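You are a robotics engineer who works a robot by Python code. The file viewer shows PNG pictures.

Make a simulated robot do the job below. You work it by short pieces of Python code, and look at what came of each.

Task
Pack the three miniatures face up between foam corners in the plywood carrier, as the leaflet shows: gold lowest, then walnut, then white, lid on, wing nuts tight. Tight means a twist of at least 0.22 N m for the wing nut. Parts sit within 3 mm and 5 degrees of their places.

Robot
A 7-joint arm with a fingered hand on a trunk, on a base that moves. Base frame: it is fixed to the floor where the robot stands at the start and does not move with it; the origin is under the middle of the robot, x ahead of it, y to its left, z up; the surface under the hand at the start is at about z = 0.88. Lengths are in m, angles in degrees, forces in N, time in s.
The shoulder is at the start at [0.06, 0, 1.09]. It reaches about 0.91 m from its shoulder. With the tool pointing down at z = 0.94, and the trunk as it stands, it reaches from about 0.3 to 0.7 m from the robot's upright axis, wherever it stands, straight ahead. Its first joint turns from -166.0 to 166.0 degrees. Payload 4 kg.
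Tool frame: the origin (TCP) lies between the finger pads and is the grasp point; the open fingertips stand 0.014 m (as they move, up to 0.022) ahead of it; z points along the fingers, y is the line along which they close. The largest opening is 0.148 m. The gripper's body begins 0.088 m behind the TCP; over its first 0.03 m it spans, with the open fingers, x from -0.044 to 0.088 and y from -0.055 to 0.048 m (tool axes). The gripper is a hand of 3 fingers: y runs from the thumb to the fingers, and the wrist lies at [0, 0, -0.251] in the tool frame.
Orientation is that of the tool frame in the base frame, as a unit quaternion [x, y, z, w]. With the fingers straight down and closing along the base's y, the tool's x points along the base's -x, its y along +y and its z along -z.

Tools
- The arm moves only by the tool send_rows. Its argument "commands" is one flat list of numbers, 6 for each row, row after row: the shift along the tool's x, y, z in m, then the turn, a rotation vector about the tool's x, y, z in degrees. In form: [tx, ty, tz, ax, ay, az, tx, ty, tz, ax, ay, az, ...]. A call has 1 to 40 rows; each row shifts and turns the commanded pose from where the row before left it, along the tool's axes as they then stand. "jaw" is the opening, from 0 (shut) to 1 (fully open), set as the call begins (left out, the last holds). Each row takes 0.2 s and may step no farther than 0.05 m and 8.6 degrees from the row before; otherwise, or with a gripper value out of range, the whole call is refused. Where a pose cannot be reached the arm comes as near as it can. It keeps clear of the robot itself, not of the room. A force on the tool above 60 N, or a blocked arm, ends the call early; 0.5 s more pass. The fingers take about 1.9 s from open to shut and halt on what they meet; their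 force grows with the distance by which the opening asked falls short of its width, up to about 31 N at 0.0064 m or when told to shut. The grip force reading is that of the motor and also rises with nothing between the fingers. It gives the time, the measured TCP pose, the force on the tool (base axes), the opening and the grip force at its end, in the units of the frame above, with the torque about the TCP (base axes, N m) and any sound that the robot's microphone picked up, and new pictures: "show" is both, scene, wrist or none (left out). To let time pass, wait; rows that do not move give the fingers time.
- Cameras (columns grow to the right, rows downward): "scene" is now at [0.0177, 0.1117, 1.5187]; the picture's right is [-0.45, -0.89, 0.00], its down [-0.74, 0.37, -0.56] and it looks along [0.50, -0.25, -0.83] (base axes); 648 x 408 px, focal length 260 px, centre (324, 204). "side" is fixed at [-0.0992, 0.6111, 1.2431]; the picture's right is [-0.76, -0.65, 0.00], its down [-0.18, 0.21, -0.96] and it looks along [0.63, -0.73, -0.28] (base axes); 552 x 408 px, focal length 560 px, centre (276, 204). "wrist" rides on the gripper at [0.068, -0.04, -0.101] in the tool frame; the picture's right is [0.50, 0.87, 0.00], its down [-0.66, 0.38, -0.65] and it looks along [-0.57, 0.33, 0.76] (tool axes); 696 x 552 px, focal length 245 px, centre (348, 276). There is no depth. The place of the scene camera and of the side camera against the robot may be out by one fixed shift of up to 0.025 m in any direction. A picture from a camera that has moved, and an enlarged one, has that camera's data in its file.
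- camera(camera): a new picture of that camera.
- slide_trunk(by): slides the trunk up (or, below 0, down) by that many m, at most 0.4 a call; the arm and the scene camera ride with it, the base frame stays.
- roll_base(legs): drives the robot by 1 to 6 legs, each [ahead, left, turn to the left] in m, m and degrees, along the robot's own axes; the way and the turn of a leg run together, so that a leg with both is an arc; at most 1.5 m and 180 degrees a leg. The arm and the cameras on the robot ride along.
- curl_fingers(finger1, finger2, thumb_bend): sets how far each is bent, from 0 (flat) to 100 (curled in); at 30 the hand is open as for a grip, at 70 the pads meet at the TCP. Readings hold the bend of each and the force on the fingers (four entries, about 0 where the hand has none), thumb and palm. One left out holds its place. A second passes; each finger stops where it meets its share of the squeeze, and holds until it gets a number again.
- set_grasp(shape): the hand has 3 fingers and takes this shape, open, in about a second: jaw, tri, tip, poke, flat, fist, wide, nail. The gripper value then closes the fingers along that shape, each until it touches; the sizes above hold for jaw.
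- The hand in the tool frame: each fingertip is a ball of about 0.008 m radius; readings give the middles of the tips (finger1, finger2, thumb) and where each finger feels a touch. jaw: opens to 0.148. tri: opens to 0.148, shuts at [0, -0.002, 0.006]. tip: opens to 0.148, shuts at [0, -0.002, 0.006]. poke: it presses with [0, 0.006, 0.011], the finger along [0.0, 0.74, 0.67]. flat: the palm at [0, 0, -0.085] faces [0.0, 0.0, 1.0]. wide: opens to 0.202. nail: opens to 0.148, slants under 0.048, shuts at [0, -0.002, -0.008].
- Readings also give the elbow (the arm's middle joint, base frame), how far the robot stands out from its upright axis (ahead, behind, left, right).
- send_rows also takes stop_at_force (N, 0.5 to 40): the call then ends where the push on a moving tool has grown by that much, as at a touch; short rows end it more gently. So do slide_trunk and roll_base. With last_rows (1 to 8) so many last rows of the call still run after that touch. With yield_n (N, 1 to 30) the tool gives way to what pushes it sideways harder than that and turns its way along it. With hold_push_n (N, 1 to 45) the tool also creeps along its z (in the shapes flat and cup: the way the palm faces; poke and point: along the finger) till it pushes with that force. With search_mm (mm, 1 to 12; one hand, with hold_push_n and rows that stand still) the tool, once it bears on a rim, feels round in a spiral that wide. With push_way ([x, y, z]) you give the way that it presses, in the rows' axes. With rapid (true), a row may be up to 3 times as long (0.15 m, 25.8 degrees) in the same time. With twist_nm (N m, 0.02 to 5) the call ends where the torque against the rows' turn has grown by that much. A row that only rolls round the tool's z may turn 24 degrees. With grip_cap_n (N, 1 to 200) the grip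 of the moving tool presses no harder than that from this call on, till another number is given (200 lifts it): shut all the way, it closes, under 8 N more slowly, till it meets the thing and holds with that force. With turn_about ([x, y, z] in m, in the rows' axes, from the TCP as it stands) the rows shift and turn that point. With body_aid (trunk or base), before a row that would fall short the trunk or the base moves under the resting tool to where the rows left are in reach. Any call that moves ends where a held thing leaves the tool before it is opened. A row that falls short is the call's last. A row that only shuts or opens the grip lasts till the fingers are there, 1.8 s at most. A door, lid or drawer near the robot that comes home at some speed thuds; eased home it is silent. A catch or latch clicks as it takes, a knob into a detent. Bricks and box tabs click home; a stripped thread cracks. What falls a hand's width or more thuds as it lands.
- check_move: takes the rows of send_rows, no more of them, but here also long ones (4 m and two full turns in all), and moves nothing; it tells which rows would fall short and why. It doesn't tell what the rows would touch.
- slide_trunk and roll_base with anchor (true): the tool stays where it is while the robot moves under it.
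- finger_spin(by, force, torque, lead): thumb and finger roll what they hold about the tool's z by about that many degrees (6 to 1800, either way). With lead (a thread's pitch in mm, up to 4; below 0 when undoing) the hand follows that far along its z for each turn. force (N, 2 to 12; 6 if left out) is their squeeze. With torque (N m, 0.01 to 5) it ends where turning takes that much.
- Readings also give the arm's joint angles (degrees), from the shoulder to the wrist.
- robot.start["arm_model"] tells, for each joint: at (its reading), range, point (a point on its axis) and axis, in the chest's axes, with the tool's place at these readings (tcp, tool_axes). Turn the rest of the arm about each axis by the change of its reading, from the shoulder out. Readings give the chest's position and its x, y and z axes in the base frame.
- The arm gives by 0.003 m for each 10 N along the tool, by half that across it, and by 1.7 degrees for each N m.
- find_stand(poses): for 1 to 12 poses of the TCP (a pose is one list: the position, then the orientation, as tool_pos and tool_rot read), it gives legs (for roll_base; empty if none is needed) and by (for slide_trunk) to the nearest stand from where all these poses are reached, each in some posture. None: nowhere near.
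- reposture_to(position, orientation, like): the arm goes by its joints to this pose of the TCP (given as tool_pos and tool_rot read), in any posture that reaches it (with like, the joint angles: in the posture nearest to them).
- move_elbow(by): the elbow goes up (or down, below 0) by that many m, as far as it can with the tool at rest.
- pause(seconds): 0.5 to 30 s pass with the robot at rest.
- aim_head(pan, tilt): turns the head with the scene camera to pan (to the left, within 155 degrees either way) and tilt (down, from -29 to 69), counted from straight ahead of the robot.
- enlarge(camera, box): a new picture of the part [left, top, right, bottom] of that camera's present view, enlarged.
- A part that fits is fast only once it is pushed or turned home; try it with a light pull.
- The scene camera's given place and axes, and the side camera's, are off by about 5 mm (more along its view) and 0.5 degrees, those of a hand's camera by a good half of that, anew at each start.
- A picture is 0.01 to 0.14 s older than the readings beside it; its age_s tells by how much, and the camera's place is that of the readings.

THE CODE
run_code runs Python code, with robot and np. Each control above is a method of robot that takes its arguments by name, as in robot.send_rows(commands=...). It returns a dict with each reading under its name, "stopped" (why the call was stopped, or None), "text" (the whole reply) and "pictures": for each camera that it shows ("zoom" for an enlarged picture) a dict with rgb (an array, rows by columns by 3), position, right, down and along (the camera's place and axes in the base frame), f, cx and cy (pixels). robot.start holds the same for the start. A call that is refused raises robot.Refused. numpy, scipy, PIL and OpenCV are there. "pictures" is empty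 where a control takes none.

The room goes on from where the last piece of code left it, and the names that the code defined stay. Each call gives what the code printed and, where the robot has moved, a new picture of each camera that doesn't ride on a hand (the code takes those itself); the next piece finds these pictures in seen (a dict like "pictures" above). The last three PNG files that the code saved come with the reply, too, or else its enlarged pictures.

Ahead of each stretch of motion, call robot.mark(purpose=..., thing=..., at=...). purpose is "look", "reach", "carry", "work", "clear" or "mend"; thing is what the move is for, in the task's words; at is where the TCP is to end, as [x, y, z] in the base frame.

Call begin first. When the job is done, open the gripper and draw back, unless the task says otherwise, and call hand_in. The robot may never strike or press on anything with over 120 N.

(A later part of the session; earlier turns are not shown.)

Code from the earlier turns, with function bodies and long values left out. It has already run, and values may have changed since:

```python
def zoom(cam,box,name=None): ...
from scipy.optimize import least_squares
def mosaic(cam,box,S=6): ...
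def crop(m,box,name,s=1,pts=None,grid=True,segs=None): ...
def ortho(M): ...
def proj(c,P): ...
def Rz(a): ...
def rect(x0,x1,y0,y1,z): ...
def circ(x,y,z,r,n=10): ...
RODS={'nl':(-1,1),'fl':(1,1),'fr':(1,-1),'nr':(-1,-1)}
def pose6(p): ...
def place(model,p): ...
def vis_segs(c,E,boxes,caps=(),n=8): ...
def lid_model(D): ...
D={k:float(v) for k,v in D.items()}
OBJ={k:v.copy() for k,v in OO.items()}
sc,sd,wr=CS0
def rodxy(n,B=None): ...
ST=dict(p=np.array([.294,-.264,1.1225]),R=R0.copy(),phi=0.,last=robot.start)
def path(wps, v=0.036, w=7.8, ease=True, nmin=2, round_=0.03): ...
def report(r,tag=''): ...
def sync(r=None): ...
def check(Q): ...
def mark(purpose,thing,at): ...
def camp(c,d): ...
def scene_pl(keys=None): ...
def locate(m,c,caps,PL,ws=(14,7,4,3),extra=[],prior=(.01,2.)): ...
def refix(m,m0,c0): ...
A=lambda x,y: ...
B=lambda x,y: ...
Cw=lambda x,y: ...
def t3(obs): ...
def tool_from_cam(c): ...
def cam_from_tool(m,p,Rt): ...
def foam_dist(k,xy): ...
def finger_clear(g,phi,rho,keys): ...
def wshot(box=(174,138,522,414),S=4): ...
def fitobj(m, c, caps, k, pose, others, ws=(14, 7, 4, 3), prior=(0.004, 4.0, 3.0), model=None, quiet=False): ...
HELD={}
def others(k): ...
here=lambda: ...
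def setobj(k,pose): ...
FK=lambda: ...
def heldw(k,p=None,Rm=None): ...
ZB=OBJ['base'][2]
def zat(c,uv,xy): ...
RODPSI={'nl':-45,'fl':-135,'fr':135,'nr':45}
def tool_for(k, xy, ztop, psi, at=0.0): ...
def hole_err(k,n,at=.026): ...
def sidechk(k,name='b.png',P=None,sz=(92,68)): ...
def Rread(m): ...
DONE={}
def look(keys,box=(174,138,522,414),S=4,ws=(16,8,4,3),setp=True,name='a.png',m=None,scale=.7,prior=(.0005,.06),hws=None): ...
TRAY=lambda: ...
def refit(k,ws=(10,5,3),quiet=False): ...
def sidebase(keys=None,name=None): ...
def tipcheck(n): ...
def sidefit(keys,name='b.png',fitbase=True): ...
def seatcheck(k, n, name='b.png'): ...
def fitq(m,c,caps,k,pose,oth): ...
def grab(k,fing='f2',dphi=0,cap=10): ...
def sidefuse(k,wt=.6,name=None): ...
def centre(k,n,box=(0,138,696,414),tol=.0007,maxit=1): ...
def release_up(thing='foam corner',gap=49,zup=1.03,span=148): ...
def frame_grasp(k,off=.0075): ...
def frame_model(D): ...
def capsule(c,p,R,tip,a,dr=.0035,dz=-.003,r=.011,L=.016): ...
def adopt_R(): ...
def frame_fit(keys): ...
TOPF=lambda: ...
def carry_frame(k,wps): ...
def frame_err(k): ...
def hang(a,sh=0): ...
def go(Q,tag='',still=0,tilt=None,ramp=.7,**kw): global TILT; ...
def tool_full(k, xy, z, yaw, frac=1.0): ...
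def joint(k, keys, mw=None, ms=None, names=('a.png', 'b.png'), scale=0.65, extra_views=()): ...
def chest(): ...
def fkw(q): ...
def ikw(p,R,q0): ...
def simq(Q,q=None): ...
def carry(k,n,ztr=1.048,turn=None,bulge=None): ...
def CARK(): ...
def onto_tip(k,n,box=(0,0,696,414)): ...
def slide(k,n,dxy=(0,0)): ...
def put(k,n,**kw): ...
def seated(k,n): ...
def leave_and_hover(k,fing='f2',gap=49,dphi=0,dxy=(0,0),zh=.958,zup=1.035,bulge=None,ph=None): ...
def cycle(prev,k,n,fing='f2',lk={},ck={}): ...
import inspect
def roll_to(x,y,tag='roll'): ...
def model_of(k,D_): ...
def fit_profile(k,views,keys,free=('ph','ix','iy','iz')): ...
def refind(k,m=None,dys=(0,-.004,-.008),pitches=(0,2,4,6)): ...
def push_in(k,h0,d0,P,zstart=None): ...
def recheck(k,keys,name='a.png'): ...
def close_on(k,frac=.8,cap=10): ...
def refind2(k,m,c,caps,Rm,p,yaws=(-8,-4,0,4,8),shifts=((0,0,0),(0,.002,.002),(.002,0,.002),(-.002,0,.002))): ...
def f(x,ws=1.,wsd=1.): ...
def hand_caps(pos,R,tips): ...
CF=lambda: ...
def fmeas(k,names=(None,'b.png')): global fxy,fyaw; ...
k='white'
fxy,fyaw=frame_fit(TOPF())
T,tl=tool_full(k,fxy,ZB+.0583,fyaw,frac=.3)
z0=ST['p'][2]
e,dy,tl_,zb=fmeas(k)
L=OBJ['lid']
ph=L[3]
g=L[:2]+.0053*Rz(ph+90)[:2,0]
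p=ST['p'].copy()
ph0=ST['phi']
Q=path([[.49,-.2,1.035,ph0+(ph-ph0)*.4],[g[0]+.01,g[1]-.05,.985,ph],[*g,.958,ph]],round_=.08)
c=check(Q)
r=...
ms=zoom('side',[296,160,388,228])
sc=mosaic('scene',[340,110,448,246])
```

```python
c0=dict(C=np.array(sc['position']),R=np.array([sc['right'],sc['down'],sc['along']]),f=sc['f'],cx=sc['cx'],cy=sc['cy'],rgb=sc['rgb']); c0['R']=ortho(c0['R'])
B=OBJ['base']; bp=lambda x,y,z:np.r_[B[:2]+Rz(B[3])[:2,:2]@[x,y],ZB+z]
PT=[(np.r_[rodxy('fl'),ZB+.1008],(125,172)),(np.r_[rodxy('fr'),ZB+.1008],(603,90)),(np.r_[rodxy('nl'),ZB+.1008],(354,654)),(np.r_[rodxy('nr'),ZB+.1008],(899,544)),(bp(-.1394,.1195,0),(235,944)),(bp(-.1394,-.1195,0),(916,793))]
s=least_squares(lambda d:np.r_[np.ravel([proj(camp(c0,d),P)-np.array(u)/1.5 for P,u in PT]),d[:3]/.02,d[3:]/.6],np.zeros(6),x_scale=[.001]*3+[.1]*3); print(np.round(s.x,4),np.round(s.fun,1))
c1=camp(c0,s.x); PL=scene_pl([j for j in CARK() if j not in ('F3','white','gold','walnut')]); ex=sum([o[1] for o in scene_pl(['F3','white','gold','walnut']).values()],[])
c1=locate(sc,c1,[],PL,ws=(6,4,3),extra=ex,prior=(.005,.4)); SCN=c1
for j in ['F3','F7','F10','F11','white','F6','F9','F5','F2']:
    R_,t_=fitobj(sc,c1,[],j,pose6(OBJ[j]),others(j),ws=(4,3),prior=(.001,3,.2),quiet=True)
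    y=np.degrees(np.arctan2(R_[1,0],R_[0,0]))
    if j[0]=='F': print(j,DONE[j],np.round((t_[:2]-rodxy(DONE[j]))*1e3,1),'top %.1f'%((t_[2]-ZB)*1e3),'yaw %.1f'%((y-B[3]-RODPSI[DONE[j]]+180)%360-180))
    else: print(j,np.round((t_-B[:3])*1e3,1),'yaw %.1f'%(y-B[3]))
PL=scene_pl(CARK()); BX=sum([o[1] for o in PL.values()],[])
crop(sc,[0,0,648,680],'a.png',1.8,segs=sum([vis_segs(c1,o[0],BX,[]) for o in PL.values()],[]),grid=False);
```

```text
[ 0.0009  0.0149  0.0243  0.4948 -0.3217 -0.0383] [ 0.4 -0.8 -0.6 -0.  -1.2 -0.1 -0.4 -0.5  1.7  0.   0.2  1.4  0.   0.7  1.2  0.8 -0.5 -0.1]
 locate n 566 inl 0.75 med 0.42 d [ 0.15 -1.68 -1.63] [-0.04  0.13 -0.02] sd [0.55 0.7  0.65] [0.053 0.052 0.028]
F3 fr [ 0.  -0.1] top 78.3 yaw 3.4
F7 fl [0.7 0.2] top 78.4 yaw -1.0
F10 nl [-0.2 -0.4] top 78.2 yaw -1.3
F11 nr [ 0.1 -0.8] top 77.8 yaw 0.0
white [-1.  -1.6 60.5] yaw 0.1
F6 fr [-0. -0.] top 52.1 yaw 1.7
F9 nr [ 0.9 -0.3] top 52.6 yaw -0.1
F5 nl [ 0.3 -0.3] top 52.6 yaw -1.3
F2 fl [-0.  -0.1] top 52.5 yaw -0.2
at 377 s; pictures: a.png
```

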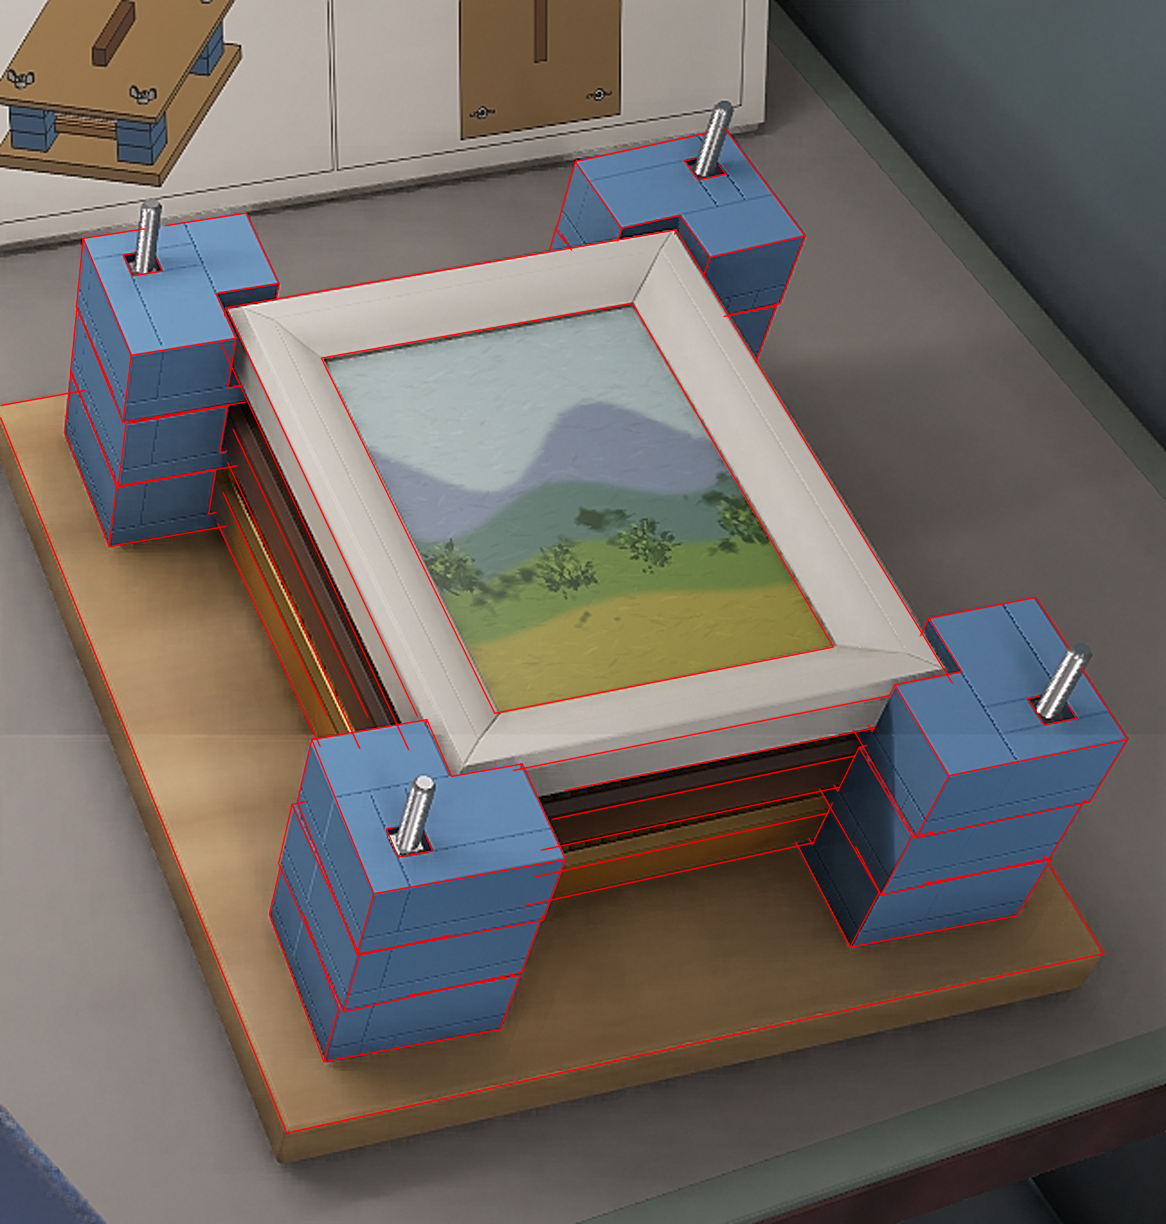

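```python
k='lid'; L=OBJ[k]; ph=L[3]; g=L[:2]+.0053*Rz(ph+90)[:2,0]; z0=ST['p'][2]
r=go([np.r_[g,z,ph] for z in (z0-.005,z0-.016,.93,.924,.9205,.919)],'down',stop_at_force=3)
if not r['stopped']:
    look(['lid'],box=(0,0,696,414),name=None); print((ST['pm'][:2]-g)*1e3)
    r=go([here()]*2,'close',jaw=0,grip_cap_n=25); print(r['fingertips'])
    R_,t_=pose6(OBJ[k]); Rt=ST['Rm']; HELD[k]=(Rt.T@R_,Rt.T@(t_-ST['pm']))
    m=wshot((0,0,696,414),4); pr=np.array(r['tool_pos']); 
    cw=cam_from_tool(m,ST['pm'],ST['Rm']); caps=hand_caps(ST['pm'],ST['Rm'],r['fingertips'])
    ps=fitobj(m,cw,caps,k,(R_,t_),[],ws=(24,12,6,3)); HELD[k]=(Rt.T@ps[0],Rt.T@(ps[1]-ST['pm'])); print(heldw(k)[:3],HELD[k][1])
    E,Bx=place(model_of(k,D),ps); crop(m,[0,0,9999,9999],'a.png',.45,segs=vis_segs(cw,E,Bx,caps),grid=False)
```

```text
down t 379.2 pos [0.4167, 0.1811, 0.9204] d(mm) [2.3 0.  1.4] phi 8.38/8.07 tilt [0.11 0.12] F [-0.4, 0.4, 0.0] T [-0.04, 0.0, 0.0] gap 0.0544 gf 0.0 ff [0.1, 0.1, 0.1, 0.0, 0.1, 0.0]  
 locate n 58 inl 0.88 med 0.30 d [-0.71  0.27 -0.7 ] [-0.09 -0.02 -0.05] sd [0.2  0.17 0.14] [0.044 0.048 0.038]
 tool [0.4157 0.1805 0.9197] vs cmd [ 1.3  -0.62  0.72] vs read [-0.9  0.2 -0.8] phi 8.30/8.07 tilt [0.11 0.21]
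[ 1.2951 -0.6218]
close t 381.3 pos [0.4167, 0.1808, 0.9201] d(mm) [1.  0.3 0.4] phi 8.26/8.07 tilt [0.22 0.13] F [-1.2, 2.2, 0.3] T [-0.01, 0.05, -0.03] gap 0.0224 gf 0.0 ff [2.7, 0.1, 0.1, 0.0, 0.6, 0.1]  
[[0.0118, 0.0101, 0.0073], [-0.0192, 0.0115, 0.0059], [-0.0002, -0.0217, 0.0059]]
 fit lid n 57 inl 0.89 d [ 0.92 -1.52 -0.28] [-0.04 -0.03  0.09] sd [0.21 0.16 0.09] [0.06 0.09 0.06]
(array([0.4161, 0.1743, 0.9014]), np.float64(8.167606887072182), array([-0.0425, -0.0319])) [ 0.0005 -0.0062  0.0183]
at 381 s; pictures: scene, side, a.png
```

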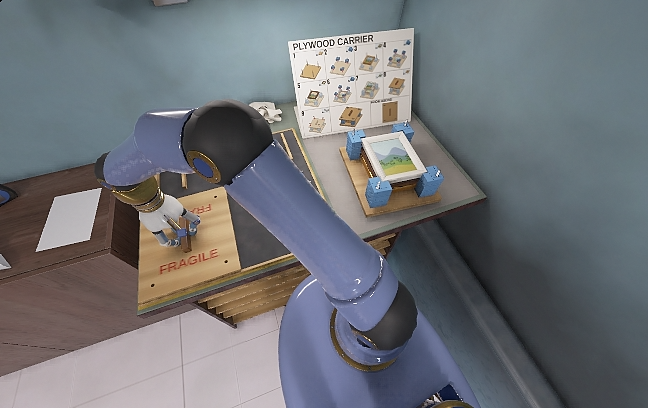

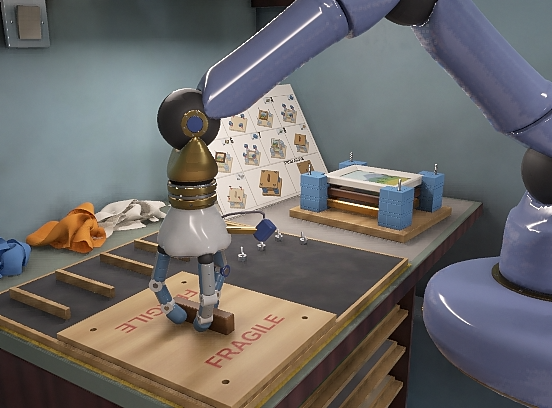

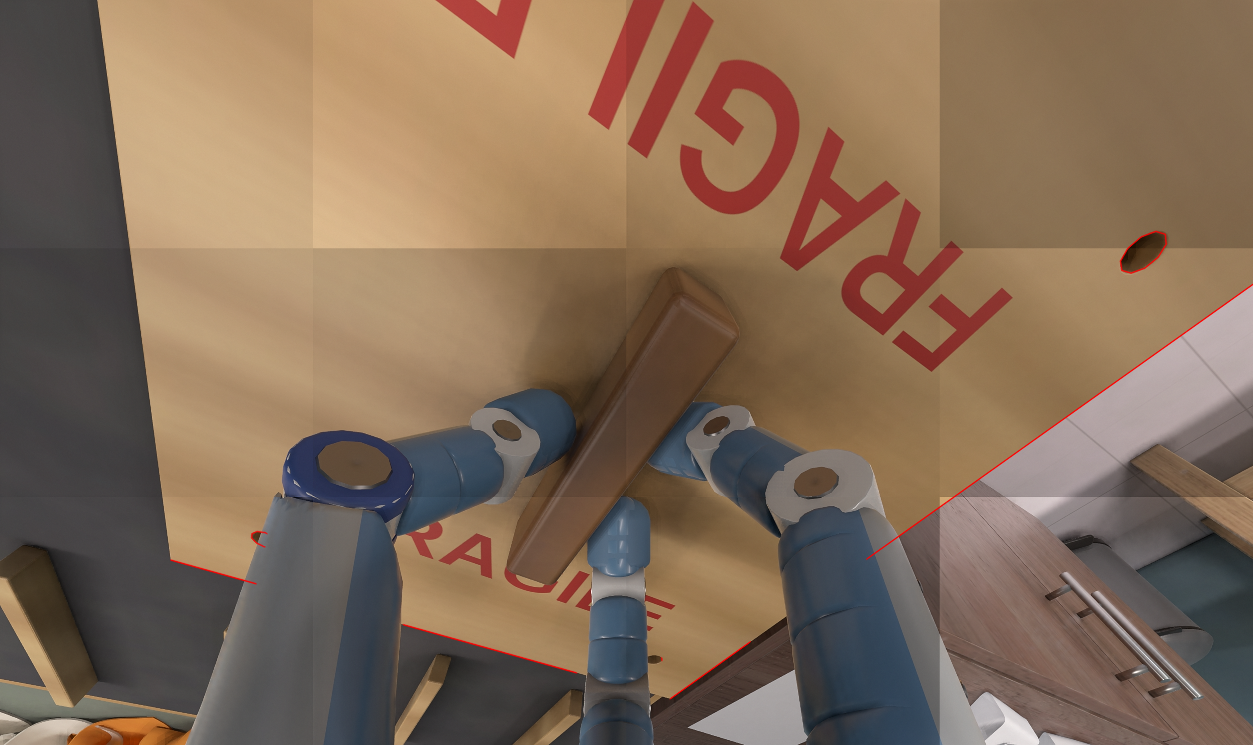

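```python
print(r['text'])
q=robot.camera(camera='side'); print(q['text'][:1500])
ms=zoom('side',[150,275,242,343]); crop(ms,[0,0,552,408],'b.png',2.2,grid=False)
m2=wshot((261,184,435,322),4); crop(m2,[0,0,9999,9999],'a.png',1.6,grid=False)
```

```text
time_s: 381.3
tool_pos: [0.4167, 0.1808, 0.9201]
tool_rot: [-0.072, 0.997, 0.002, -0.001]
ft_force: [-1.2, 2.2, 0.3]
mean force: [-0.4, 1.11, 0.1]
wrist_torque: [-0.01, 0.05, -0.03]
finger_gap: 0.0224
gripper_force: 0.0
shape: jaw
bend: [66.0, 62.0, 63.0]
finger forces: [2.7, 0.1, 0.1, 0.0, 0.6, 0.1]
fingertips: [[0.0118, 0.0101, 0.0073], [-0.0192, 0.0115, 0.0059], [-0.0002, -0.0217, 0.0059]]
touch: [[0.0128, 0.0033, 0.0078], -, [0.0003, -0.0146, 0.0061]]
joint angles: [-27.8, 38.7, 13.6, 87.8, -10.1, 54.7, -38.9]
elbow: [0.2674, -0.0625, 1.3263]
joints allow a turn about the tool's z of: [260.0, -160.0]
trunk travel left (down, up): [-0.523, 0.067]
robot x, y, heading: [0.0394, -0.245, 15.2]
stands out: [0.536, 0.291, 0.37, 0.301]
chest position: [0.0396, -0.2467, 1.0874]
chest axes: [[0.9659, 0.2588, 0.0], [-0.2588, 0.9659, -0.0003], [-0.0001, 0.0003, 1.0]]
head pan, tilt: [-26.7, 55.9]
taken
at 381 s; pictures: b.png, a.png
```

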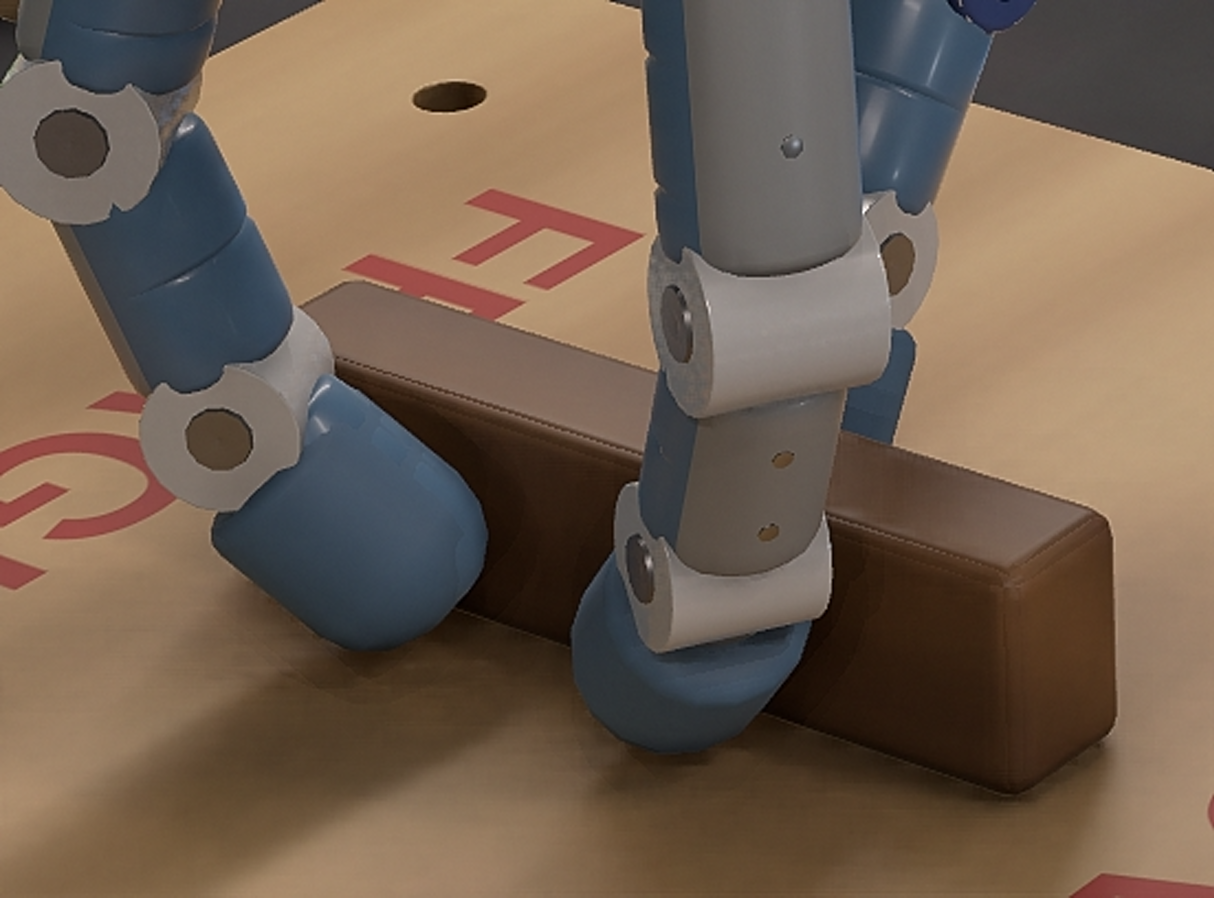

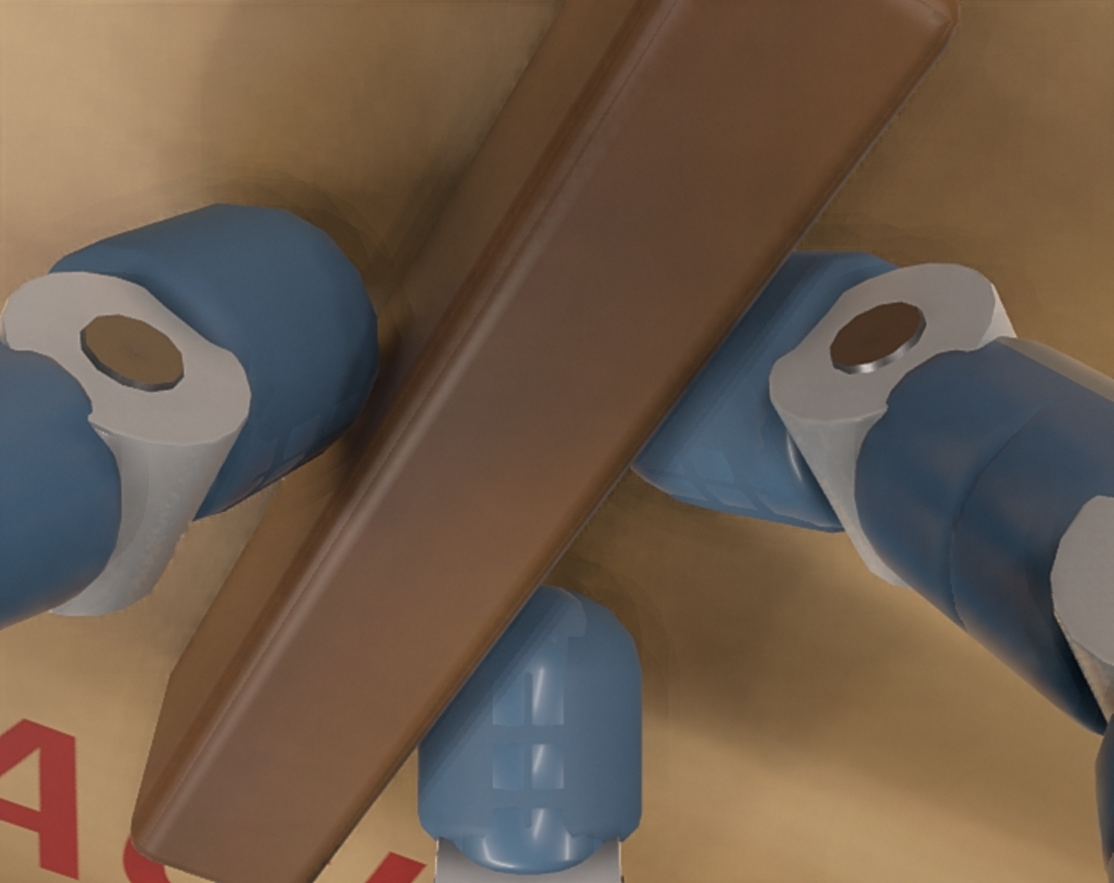

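```python
r=robot.curl_fingers(finger1=62,finger2=62,thumb_bend=67); report(r,'pinch'); print(r['bend'],r['fingertips'],r.get('touch'))
```

```text
pinch t 382.3 pos [0.4177, 0.1783, 0.9204] d(mm) [ 2.  -2.2  0.7] phi 8.26/8.07 tilt [-0.12  0.11] F [0.4, -2.5, 1.5] T [-0.07, 0.02, 0.0] gap 0.0251 gf 3.1 ff [0.3, 1.4, 0.1, 0.0, 4.2, 0.0]  
[59.0, 61.0, 68.0] [[0.024, 0.0131, 0.0059], [-0.0208, 0.0123, 0.0058], [-0.001, -0.0175, 0.0103]] [None, [-0.0202, 0.0051, 0.007], [0.0, -0.0125, 0.0097]]
at 382 s; pictures: scene, side
```

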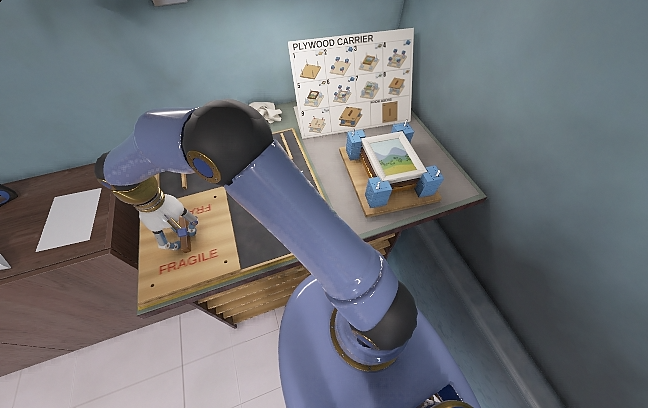

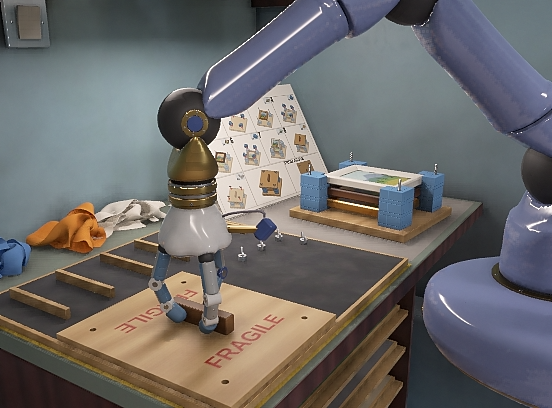

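```python
HELD.pop('lid',None); sync()
L=OBJ['lid']; ph=L[3]-90; g=L[:2]-.0098*Rz(L[3])[:2,0]
mark('mend','lid',[*g,.920])
p=ST['p'].copy(); ph0=ST['phi']
Q=[np.r_[p[:2],p[2]+.002,ph0]]+list(path([[p[0],p[1],.943,ph0-2],[*g,.946,ph+6],[*g,.937,ph]],round_=.004))
c=check(np.array(Q)); print(len(Q),c,simq(Q))
if 'every row' in c:
    r=go(Q,'regrip',jaw=92/148); print(r['fingertips'])
    look(['N0','N1','N2'],box=(0,0,696,414),name=None); refit('lid',ws=(24,12,6,3)); print(OBJ['lid'])
    look(['lid','N0','N1','N2'],m=ST['m'],name='a.png',scale=.45)
    ms=mosaic('side',[50,265,326,401]); cs=refix(ms,None,sd); ps=fitobj(ms,cs,ST['caps'],'lid',pose6(OBJ['lid']),[],ws=(8,4,3),prior=(.002,2,.1))
```

```text
15 every row is in reach (array([-42.,  35.,  -6.,  90.,   4.,  55.,  42.]), 0.0)
regrip t 385.7 pos [0.4032, 0.1765, 0.9377] d(mm) [-2.3  2.   0.7] phi -81.89/-81.93 tilt [0.08 0.09] F [-0.3, -0.2, 0.5] T [-0.02, -0.02, 0.03] gap 0.0955 gf 0.0 ff [0.0, 0.0, 0.0, 0.0, 0.0, 0.0]  
[[0.0469, 0.0269, 0.0058], [-0.0463, 0.0267, 0.0065], [-0.0005, -0.054, 0.0065]]
Traceback (most recent call last):
  File "code123", line 10, in <module>
    look(['N0','N1','N2'],box=(0,0,696,414),name=None); refit('lid',ws=(24,12,6,3)); print(OBJ['lid'])
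    ~~~~^^^^^^^^^^^^^^^^^^^^^^^^^^^^^^^^^^^^^^^^^^^^^^
  File "code30", line 12, in look
    c=locate(m,c,caps,PL,ws=(8,4,3),extra=extra,prior=prior)
  File "code19", line 22, in locate
    s=least_squares(f,d,x_scale=[.001]*3+[.1]*3); d=s.x
  File "code19", line 21, in <lambda>
    f=lambda d:np.r_[rob(np.concatenate([eres(camp(c0,d),E,mm) for E,mm in MS]),max(.7,w/5)),d[:3]/prior[0],d[3:]/prior[1]]
                         ~~~~~~~~~~~~~~^^^^^^^^^^^^^^^^^^^^^^^^^^^^^^^^^^^^^^^^
ValueError: need at least one array to concatenate
at 386 s; pictures: scene, side, 1688_zoom.png, 1689_zoom.png, 1690_zoom.png
```

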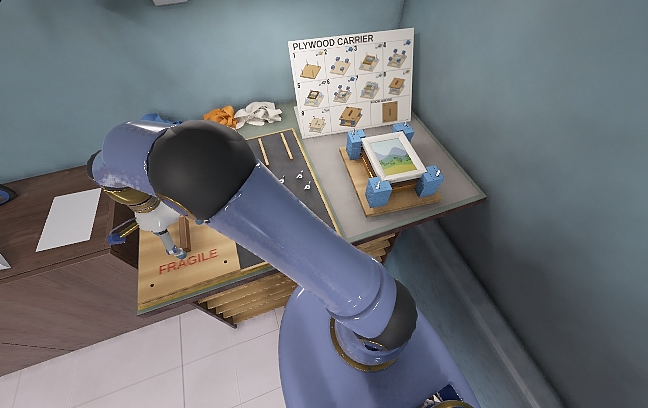

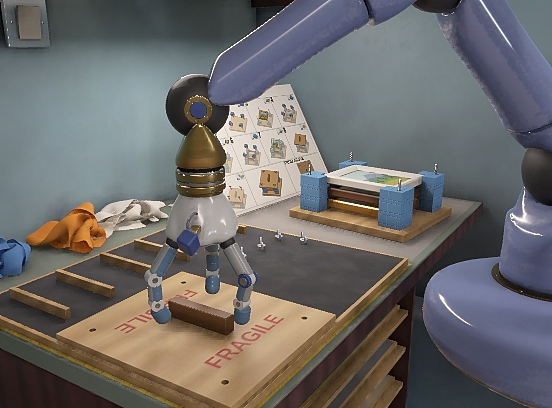

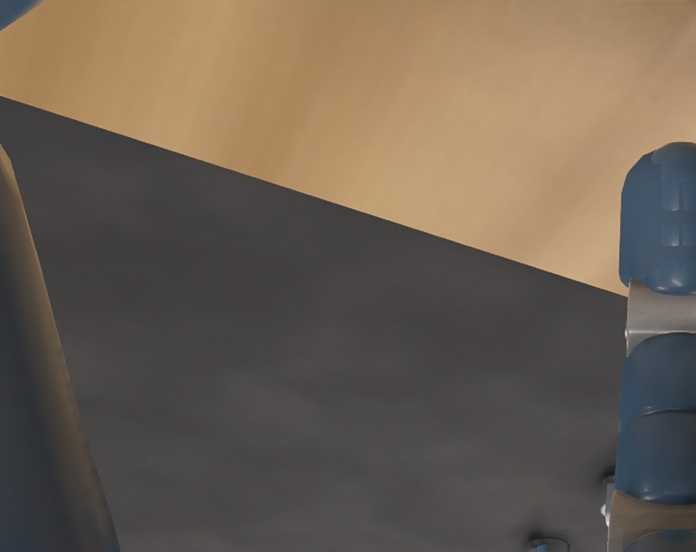

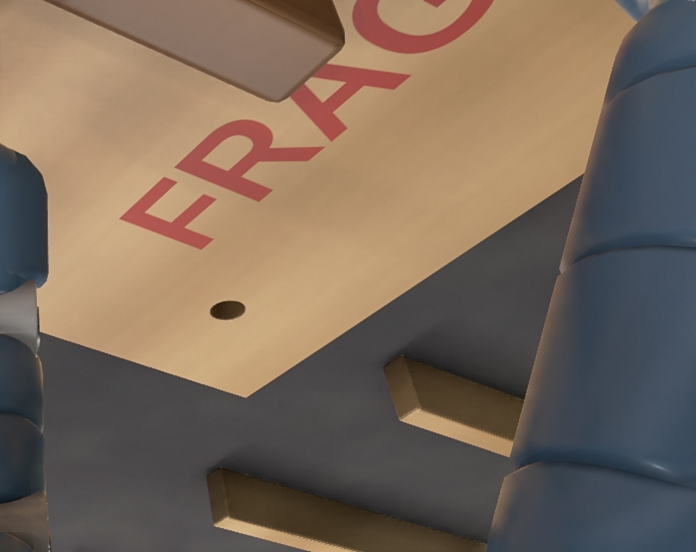

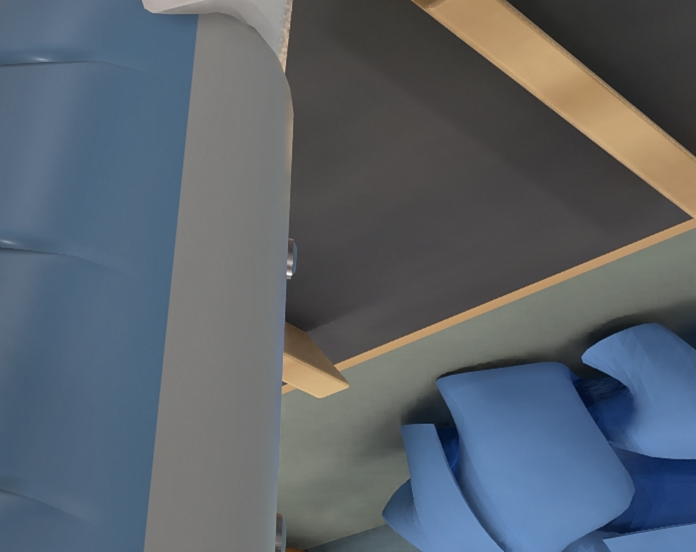

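```python
caps=hand_caps(np.array(r['tool_pos']),ST['R'],r['fingertips'])
ms=mosaic('side',[50,265,326,401]); cs=refix(ms,None,sd); ps=fitobj(ms,cs,caps,'lid',pose6(OBJ['lid']),[],ws=(16,8,4,3),prior=(.003,2,.05))
z=OBJ['lid'][2]; setobj('lid',ps); print(OBJ['lid']); OBJ['lid'][2]=z
m=wshot((0,0,696,414),4)
look(['lid'],m=m,name='a.png',scale=.45,prior=(.0015,.1))
E,Bx=place(model_of('lid',D),OBJ['lid']); crop(ms,[0,0,9999,9999],'b.png',.8,segs=vis_segs(cs,E,Bx,caps),grid=False);
```

```text
fit lid n 90 inl 0.91 d [ 0.79 -0.18 -0.08] [0.01 0.   0.03] sd [0.28 0.24 0.21] [0.03 0.03 0.04]
[0.416  0.1757 0.9016 8.1004]
 locate n 64 inl 0.98 med 0.22 d [-0.03  0.15 -0.09] [-0.02 -0.03 -0.05] sd [0.22 0.19 0.08] [0.038 0.051 0.035]
 tool [0.4034 0.1766 0.9369] vs cmd [-2.1   2.1  -0.11] vs read [ 0.   0.2 -0.1] phi -81.96/-81.93 tilt [0.16 0.15]
at 386 s; pictures: a.png, b.png
```

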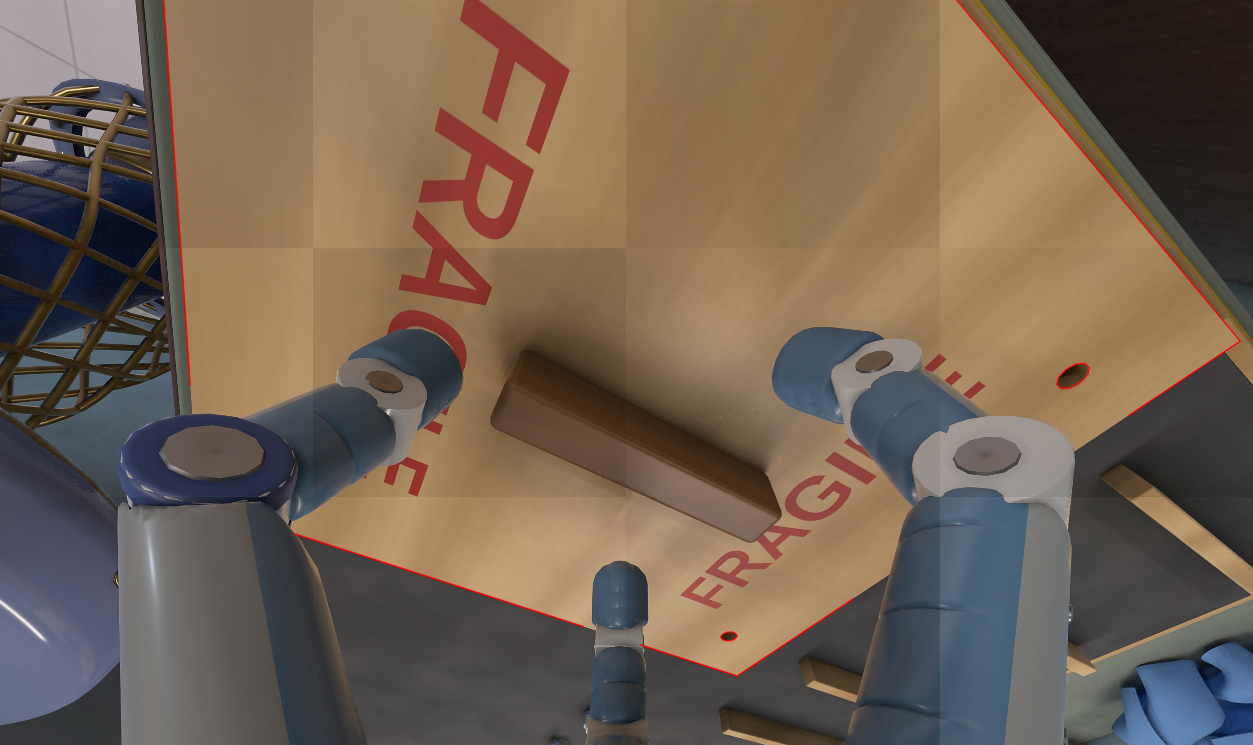

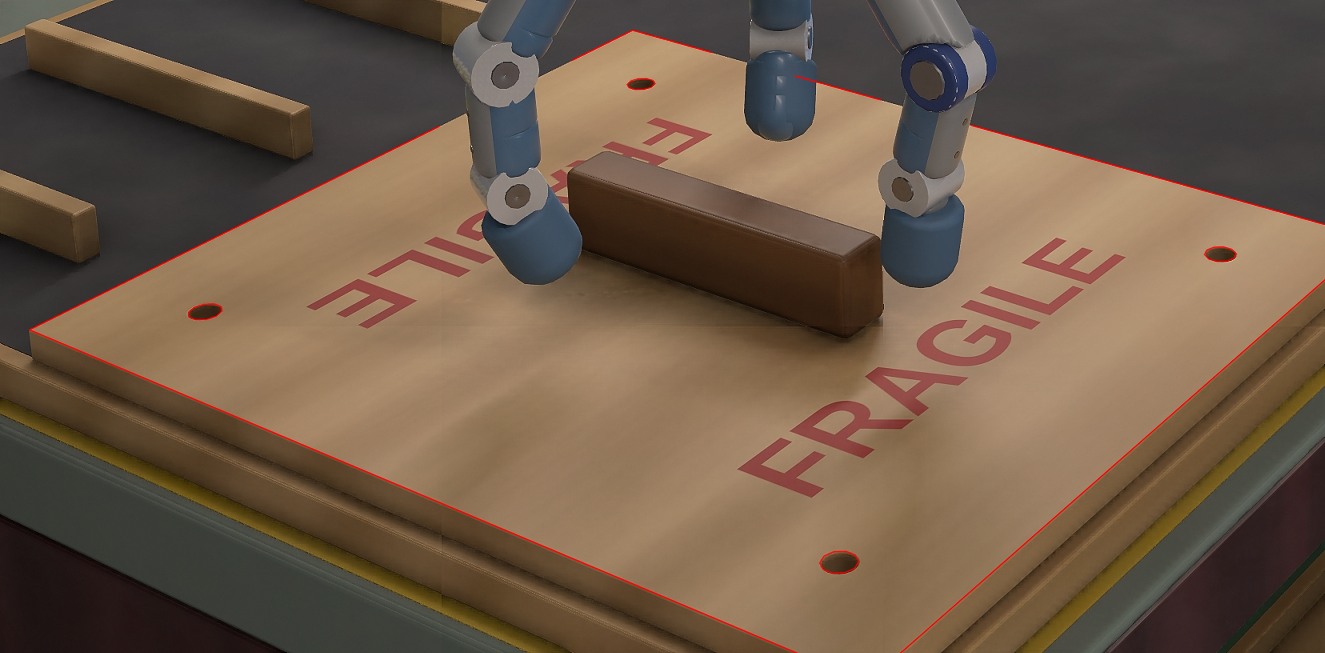

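```python
k='lid'; L=OBJ[k]; ph=L[3]-90; g=L[:2]-.0098*Rz(L[3])[:2,0]; a=here(); T=np.r_[g,.9198,ph]
T[:2]=a[:2]+(g-a[:2])*.8
r=go([a+(T-a)*np.array([u,u,v,u]) for u,v in ((.6,.15),(1,.5),(1,.85),(1,1))],'down',stop_at_force=3)
if not r['stopped']:
    look(['lid'],box=(0,0,696,414),name=None); print((ST['pm'][:2]-g)*1e3)
    r=go([here()]*2,'close',jaw=0,grip_cap_n=20); print(r['bend'],r['fingertips'],r.get('touch'))
```

```text
down t 386.9 pos [0.4059, 0.1752, 0.9211] d(mm) [0.2 0.5 1.3] phi -81.81/-81.90 tilt [-0.1   0.24] F [0.0, 0.0, 0.0] T [-0.03, -0.01, -0.02] gap 0.0955 gf 0.1 ff [0.1, 0.0, 0.0, 0.0, 0.1, 0.0]  
 locate n 64 inl 0.91 med 0.27 d [ 0.4  -0.21  0.21] [-0.05  0.   -0.03] sd [0.17 0.15 0.06] [0.032 0.041 0.03 ]
 tool [0.4058 0.1743 0.9209] vs cmd [ 0.12 -0.38  1.15] vs read [ 0.3 -0.1  0.1] phi -81.88/-81.90 tilt [0.14 0.14]
[-0.4575  0.0708]
close t 390.6 pos [0.4062, 0.1746, 0.9204] d(mm) [ 0.4  0.3 -0.5] phi -81.72/-81.90 tilt [-0.07 -0.09] F [-0.7, -0.2, -0.6] T [0.02, -0.1, -0.01] gap 0.0426 gf 20.2 ff [17.1, 16.8, 0.0, 0.1, 13.2, 0.0]  
[67.0, 67.0, 51.0] [[0.0136, 0.006, 0.005], [-0.0135, 0.0062, 0.0056], [-0.0001, -0.0406, 0.0045]] [[0.0087, 0.0062, 0.0053], [-0.0088, 0.006, 0.0052], [0.0003, -0.0357, 0.0058]]
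at 391 s; pictures: scene, side, 1720_zoom.png, 1721_zoom.png, 1722_zoom.png
```

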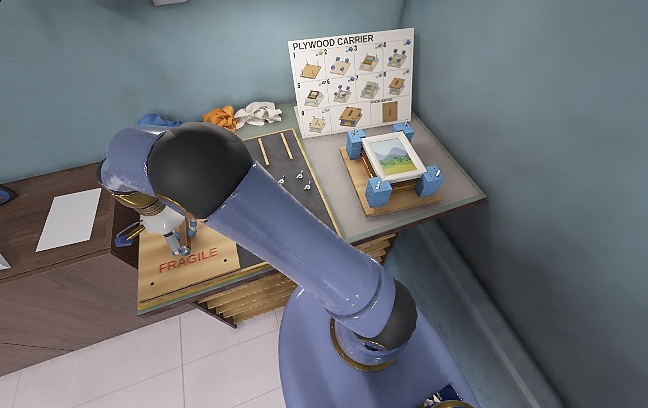

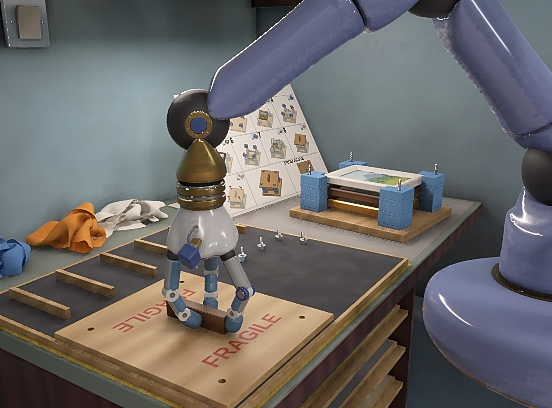

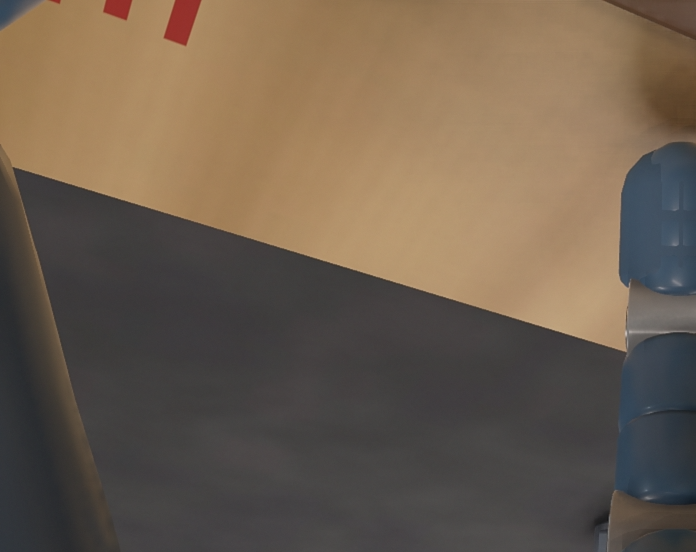

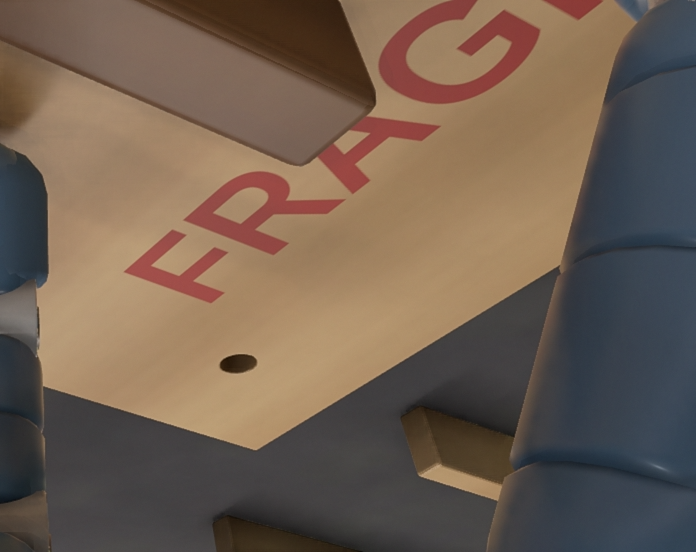

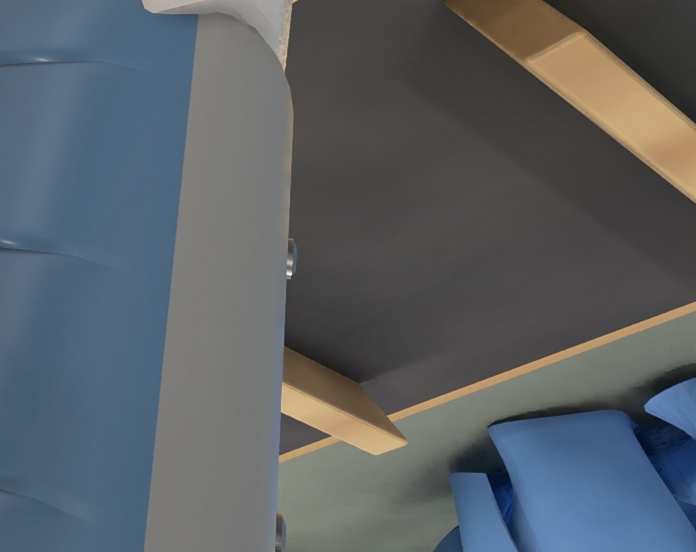

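```python
def lid_model(D):
    x,y=D['lx'],D['ly']; E=rect(-x,x,-y,y,0)
    for sx,sy in RODS.values(): E+=circ(sx*D['rx'],sy*D['ry'],0,D['lr']*1.035,10)
    if D.get('lside'): E+=rect(-x,x,-y,y,-D['lt'])+[((a*x,b*y,-.001),(a*x,b*y,-D['lt']+.001)) for a in(-1,1) for b in(-1,1)]
    return np.array(E,float),[(np.array((-x,x,-y,y,-D['lt'],0)),np.eye(3)),(np.array((-D['hx'],D['hx'],-.009,.009,0,D['hz'])),np.eye(3))]
def look0(box=(0,0,696,414),S=4,hws=(16,8,4,3),m=None):
    m=m or wshot(box,S); Rt=Rread(m)
    pr=(np.array(ST['last']['tool_pos'])+m['position']-Rt@np.array([.0682,-.0392,-.1027]))/2+[.0002,-.0001,-.0002]
    c=cam_from_tool(m,pr,Rt); caps=hand_caps(pr,Rt,ST['last']['fingertips'])
    for k,(Rh,th) in list(HELD.items()):
        Rw,tw=fitobj(m,c,caps,k,(Rt@Rh,pr+Rt@th),[],ws=hws); HELD[k]=(Rt.T@Rw,Rt.T@(tw-pr))
    print(' tool',pr,'vs cmd',np.round((pr-ST['p'])*1e3,1))
    ST['p']=pr.copy(); ST['Rm']=Rt; ST['pm']=pr; ST['m']=m; ST['c']=c; ST['caps']=caps
k='lid'; R_,t_=pose6(OBJ[k]); Rt=ST['Rm']; HELD[k]=(Rt.T@R_,Rt.T@(t_-ST['pm']))
B=OBJ['base']; mark('carry','lid',[B[0]-.01,B[1],ZB+.0784+.008+.019])
p=ST['p'].copy()
r=go([np.r_[p[:2],p[2]+dz,ST['phi']] for dz in (.002,.007,.015,.025,.03)],'lift')
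look0(hws=(30,16,8,4,3)); print(heldw(k)[:3],HELD[k][1])
joint(k,[],ms=mosaic('side',[50,240,326,376]),scale=.4); print(heldw(k)[:3],HELD[k][1])
```

```text
lift t 392.7 pos [0.4066, 0.174, 0.9485] d(mm) [ 0.8 -0.3 -2.4] phi -81.81/-81.90 tilt [0.06 0.25] F [0.2, 1.5, -4.0] T [-0.01, 0.06, 0.02] gap 0.0412 gf 19.8 ff [19.7, 19.5, 0.1, 0.0, 10.8, 0.0]  
 fit lid n 64 inl 0.92 d [4.92 1.21 0.19] [-0.14  2.44  0.03] sd [0.13 0.07 0.05] [0.04 0.06 0.04]
 tool [0.4065 0.174  0.9487] vs cmd [ 0.7 -0.4 -2.3]
(array([0.4215, 0.1765, 0.9296]), np.float64(8.164274381333291), array([-0.25  ,  2.6606])) [0.0003 0.0153 0.019 ]
 joint cam [-0.03 -0.86  0.46] part [-0.12 -0.91  0.42] [ 0.08 -0.07  0.01] corners [] rms 0.37
(array([0.4214, 0.1756, 0.93  ]), np.float64(8.179250550823742), array([-0.1679,  2.5946])) [0.0002 0.0152 0.019 ]
at 393 s; pictures: scene, side, a.png
```

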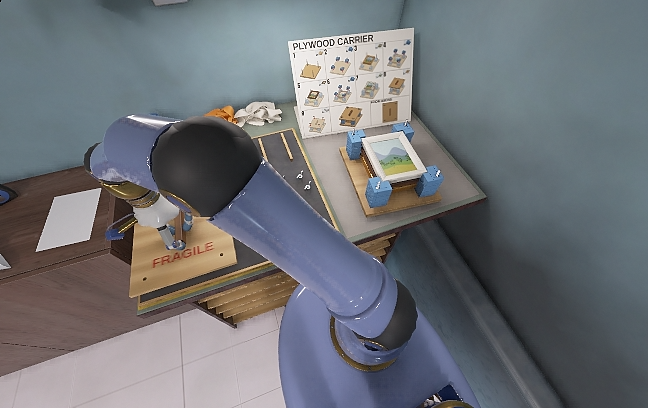

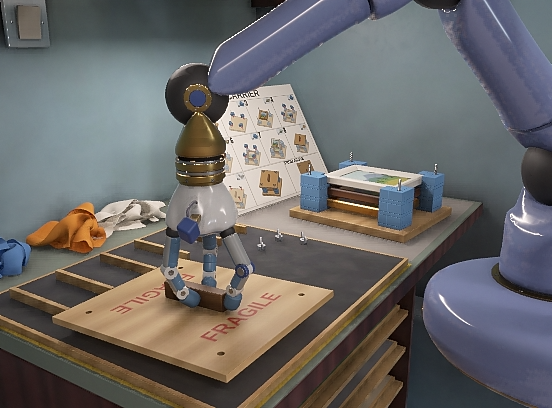

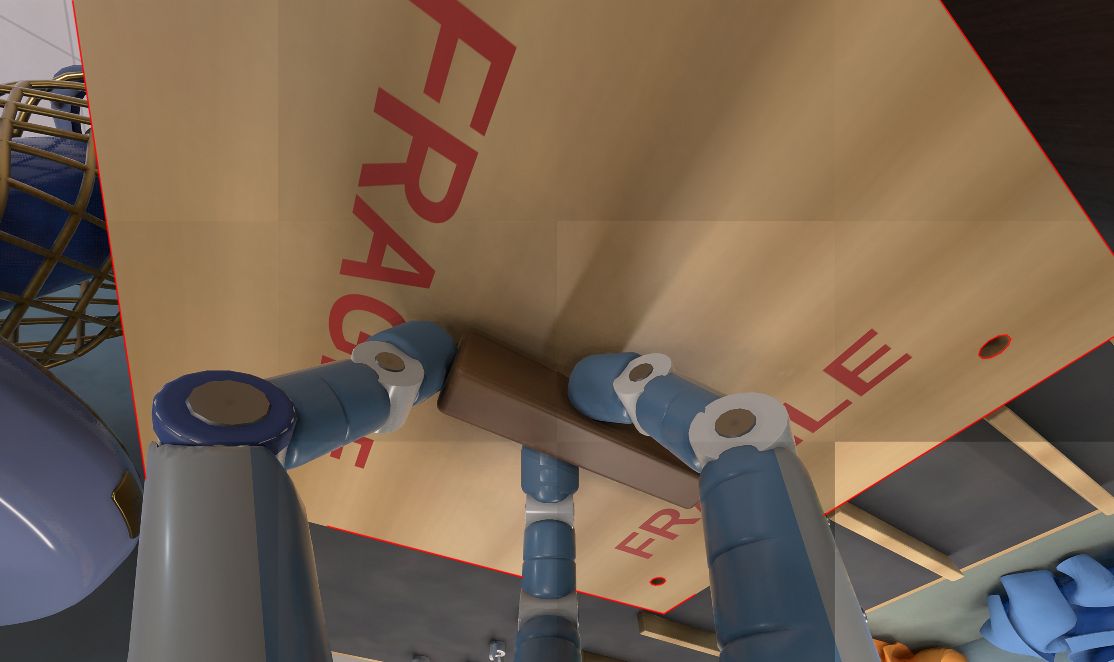

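```python
B=OBJ['base']; fxy,fyaw=B[:2].copy(),B[3]
T,tl=tool_full(k,fxy,ZB+.1012+.008+.010,fyaw); print(T,tl)
p=ST['p'].copy(); ph0=ST['phi']
Q=path([[p[0]+.004,p[1]-.01,.99,ph0],[T[0]-.015,-.15,1.052,T[3]],[T[0],-.33,1.054,T[3]],[T[0],T[1],1.054,T[3]],T],v=.03,round_=.015)
c=check(Q); print(len(Q),c,simq(Q))
def lid_err():
    tw,yaw,tl_,Rw=heldw('lid'); out={}
    for n,(sx,sy) in RODS.items():
        h=tw+Rw@[sx*D['rx'],sy*D['ry'],-D['lt']]; out[n]=np.round(np.r_[h[:2]-rodxy(n),h[2]-ZB-.1012]*1e3,1).tolist()
    print(' lid off',np.round((tw[:2]-fxy)*1e3,2),'yaw %.2f'%(yaw-fyaw),'tilt',np.round(tl_,2),'holes (dx,dy,over tip)',out)
if 'every row' in c:
    r=go(Q,'carry',tilt=tl,ramp=.5); print(r['fingertips'])
    look0(hws=(30,16,8,4,3)); lid_err()
    joint(k,[],ms=mosaic('side',[280,126,464,262]),scale=.4); lid_err(); print(HELD[k][1])
```

```text
[  0.5105  -0.4354   1.0379 -87.8463] [-0.1018 -2.598 ]
25 every row is in reach (array([ 17.,  23., -32.,  94.,  13.,  66., -39.]), 0.0)
carry t 398.1 pos [0.5121, -0.4331, 1.0376] d(mm) [ 1.6  2.3 -0.3] phi -87.57/-87.85 tilt [-0.11 -2.43] F [0.3, -0.3, -3.5] T [0.01, 0.03, 0.0] gap 0.0405 gf 19.7 ff [20.6, 20.6, 0.0, 0.0, 5.8, 0.0]  
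[[0.0136, 0.0086, 0.0055], [-0.0138, 0.0091, 0.0058], [0.0008, -0.0379, 0.0048]]
 fit lid n 63 inl 0.98 d [ 1.69 -0.12 -0.69] [ 0.19  1.43 -0.43] sd [0.12 0.06 0.05] [0.03 0.06 0.03]
 tool [ 0.5117 -0.4336  1.0374] vs cmd [ 1.2  1.8 -0.5]
 lid off [2.86 1.74] yaw -0.28 tilt [0.19 1.43] holes (dx,dy,over tip) {'nl': [3.1, 2.3, 11.9], 'fl': [3.1, 1.3, 6.5], 'fr': [2.2, 1.2, 5.8], 'nr': [2.2, 2.3, 11.1]}
 joint cam [ 0.16  0.22 -0.44] part [ 0.13  0.31 -0.5 ] [ 0.08 -0.05 -0.01] corners [] rms 0.27
 lid off [2.99 2.05] yaw -0.29 tilt [0.26 1.38] holes (dx,dy,over tip) {'nl': [3.3, 2.7, 11.4], 'fl': [3.2, 1.6, 6.2], 'fr': [2.3, 1.5, 5.3], 'nr': [2.4, 2.6, 10.4]}
[0.     0.0168 0.0198]
at 398 s; pictures: scene, side, a.png, b.png
```

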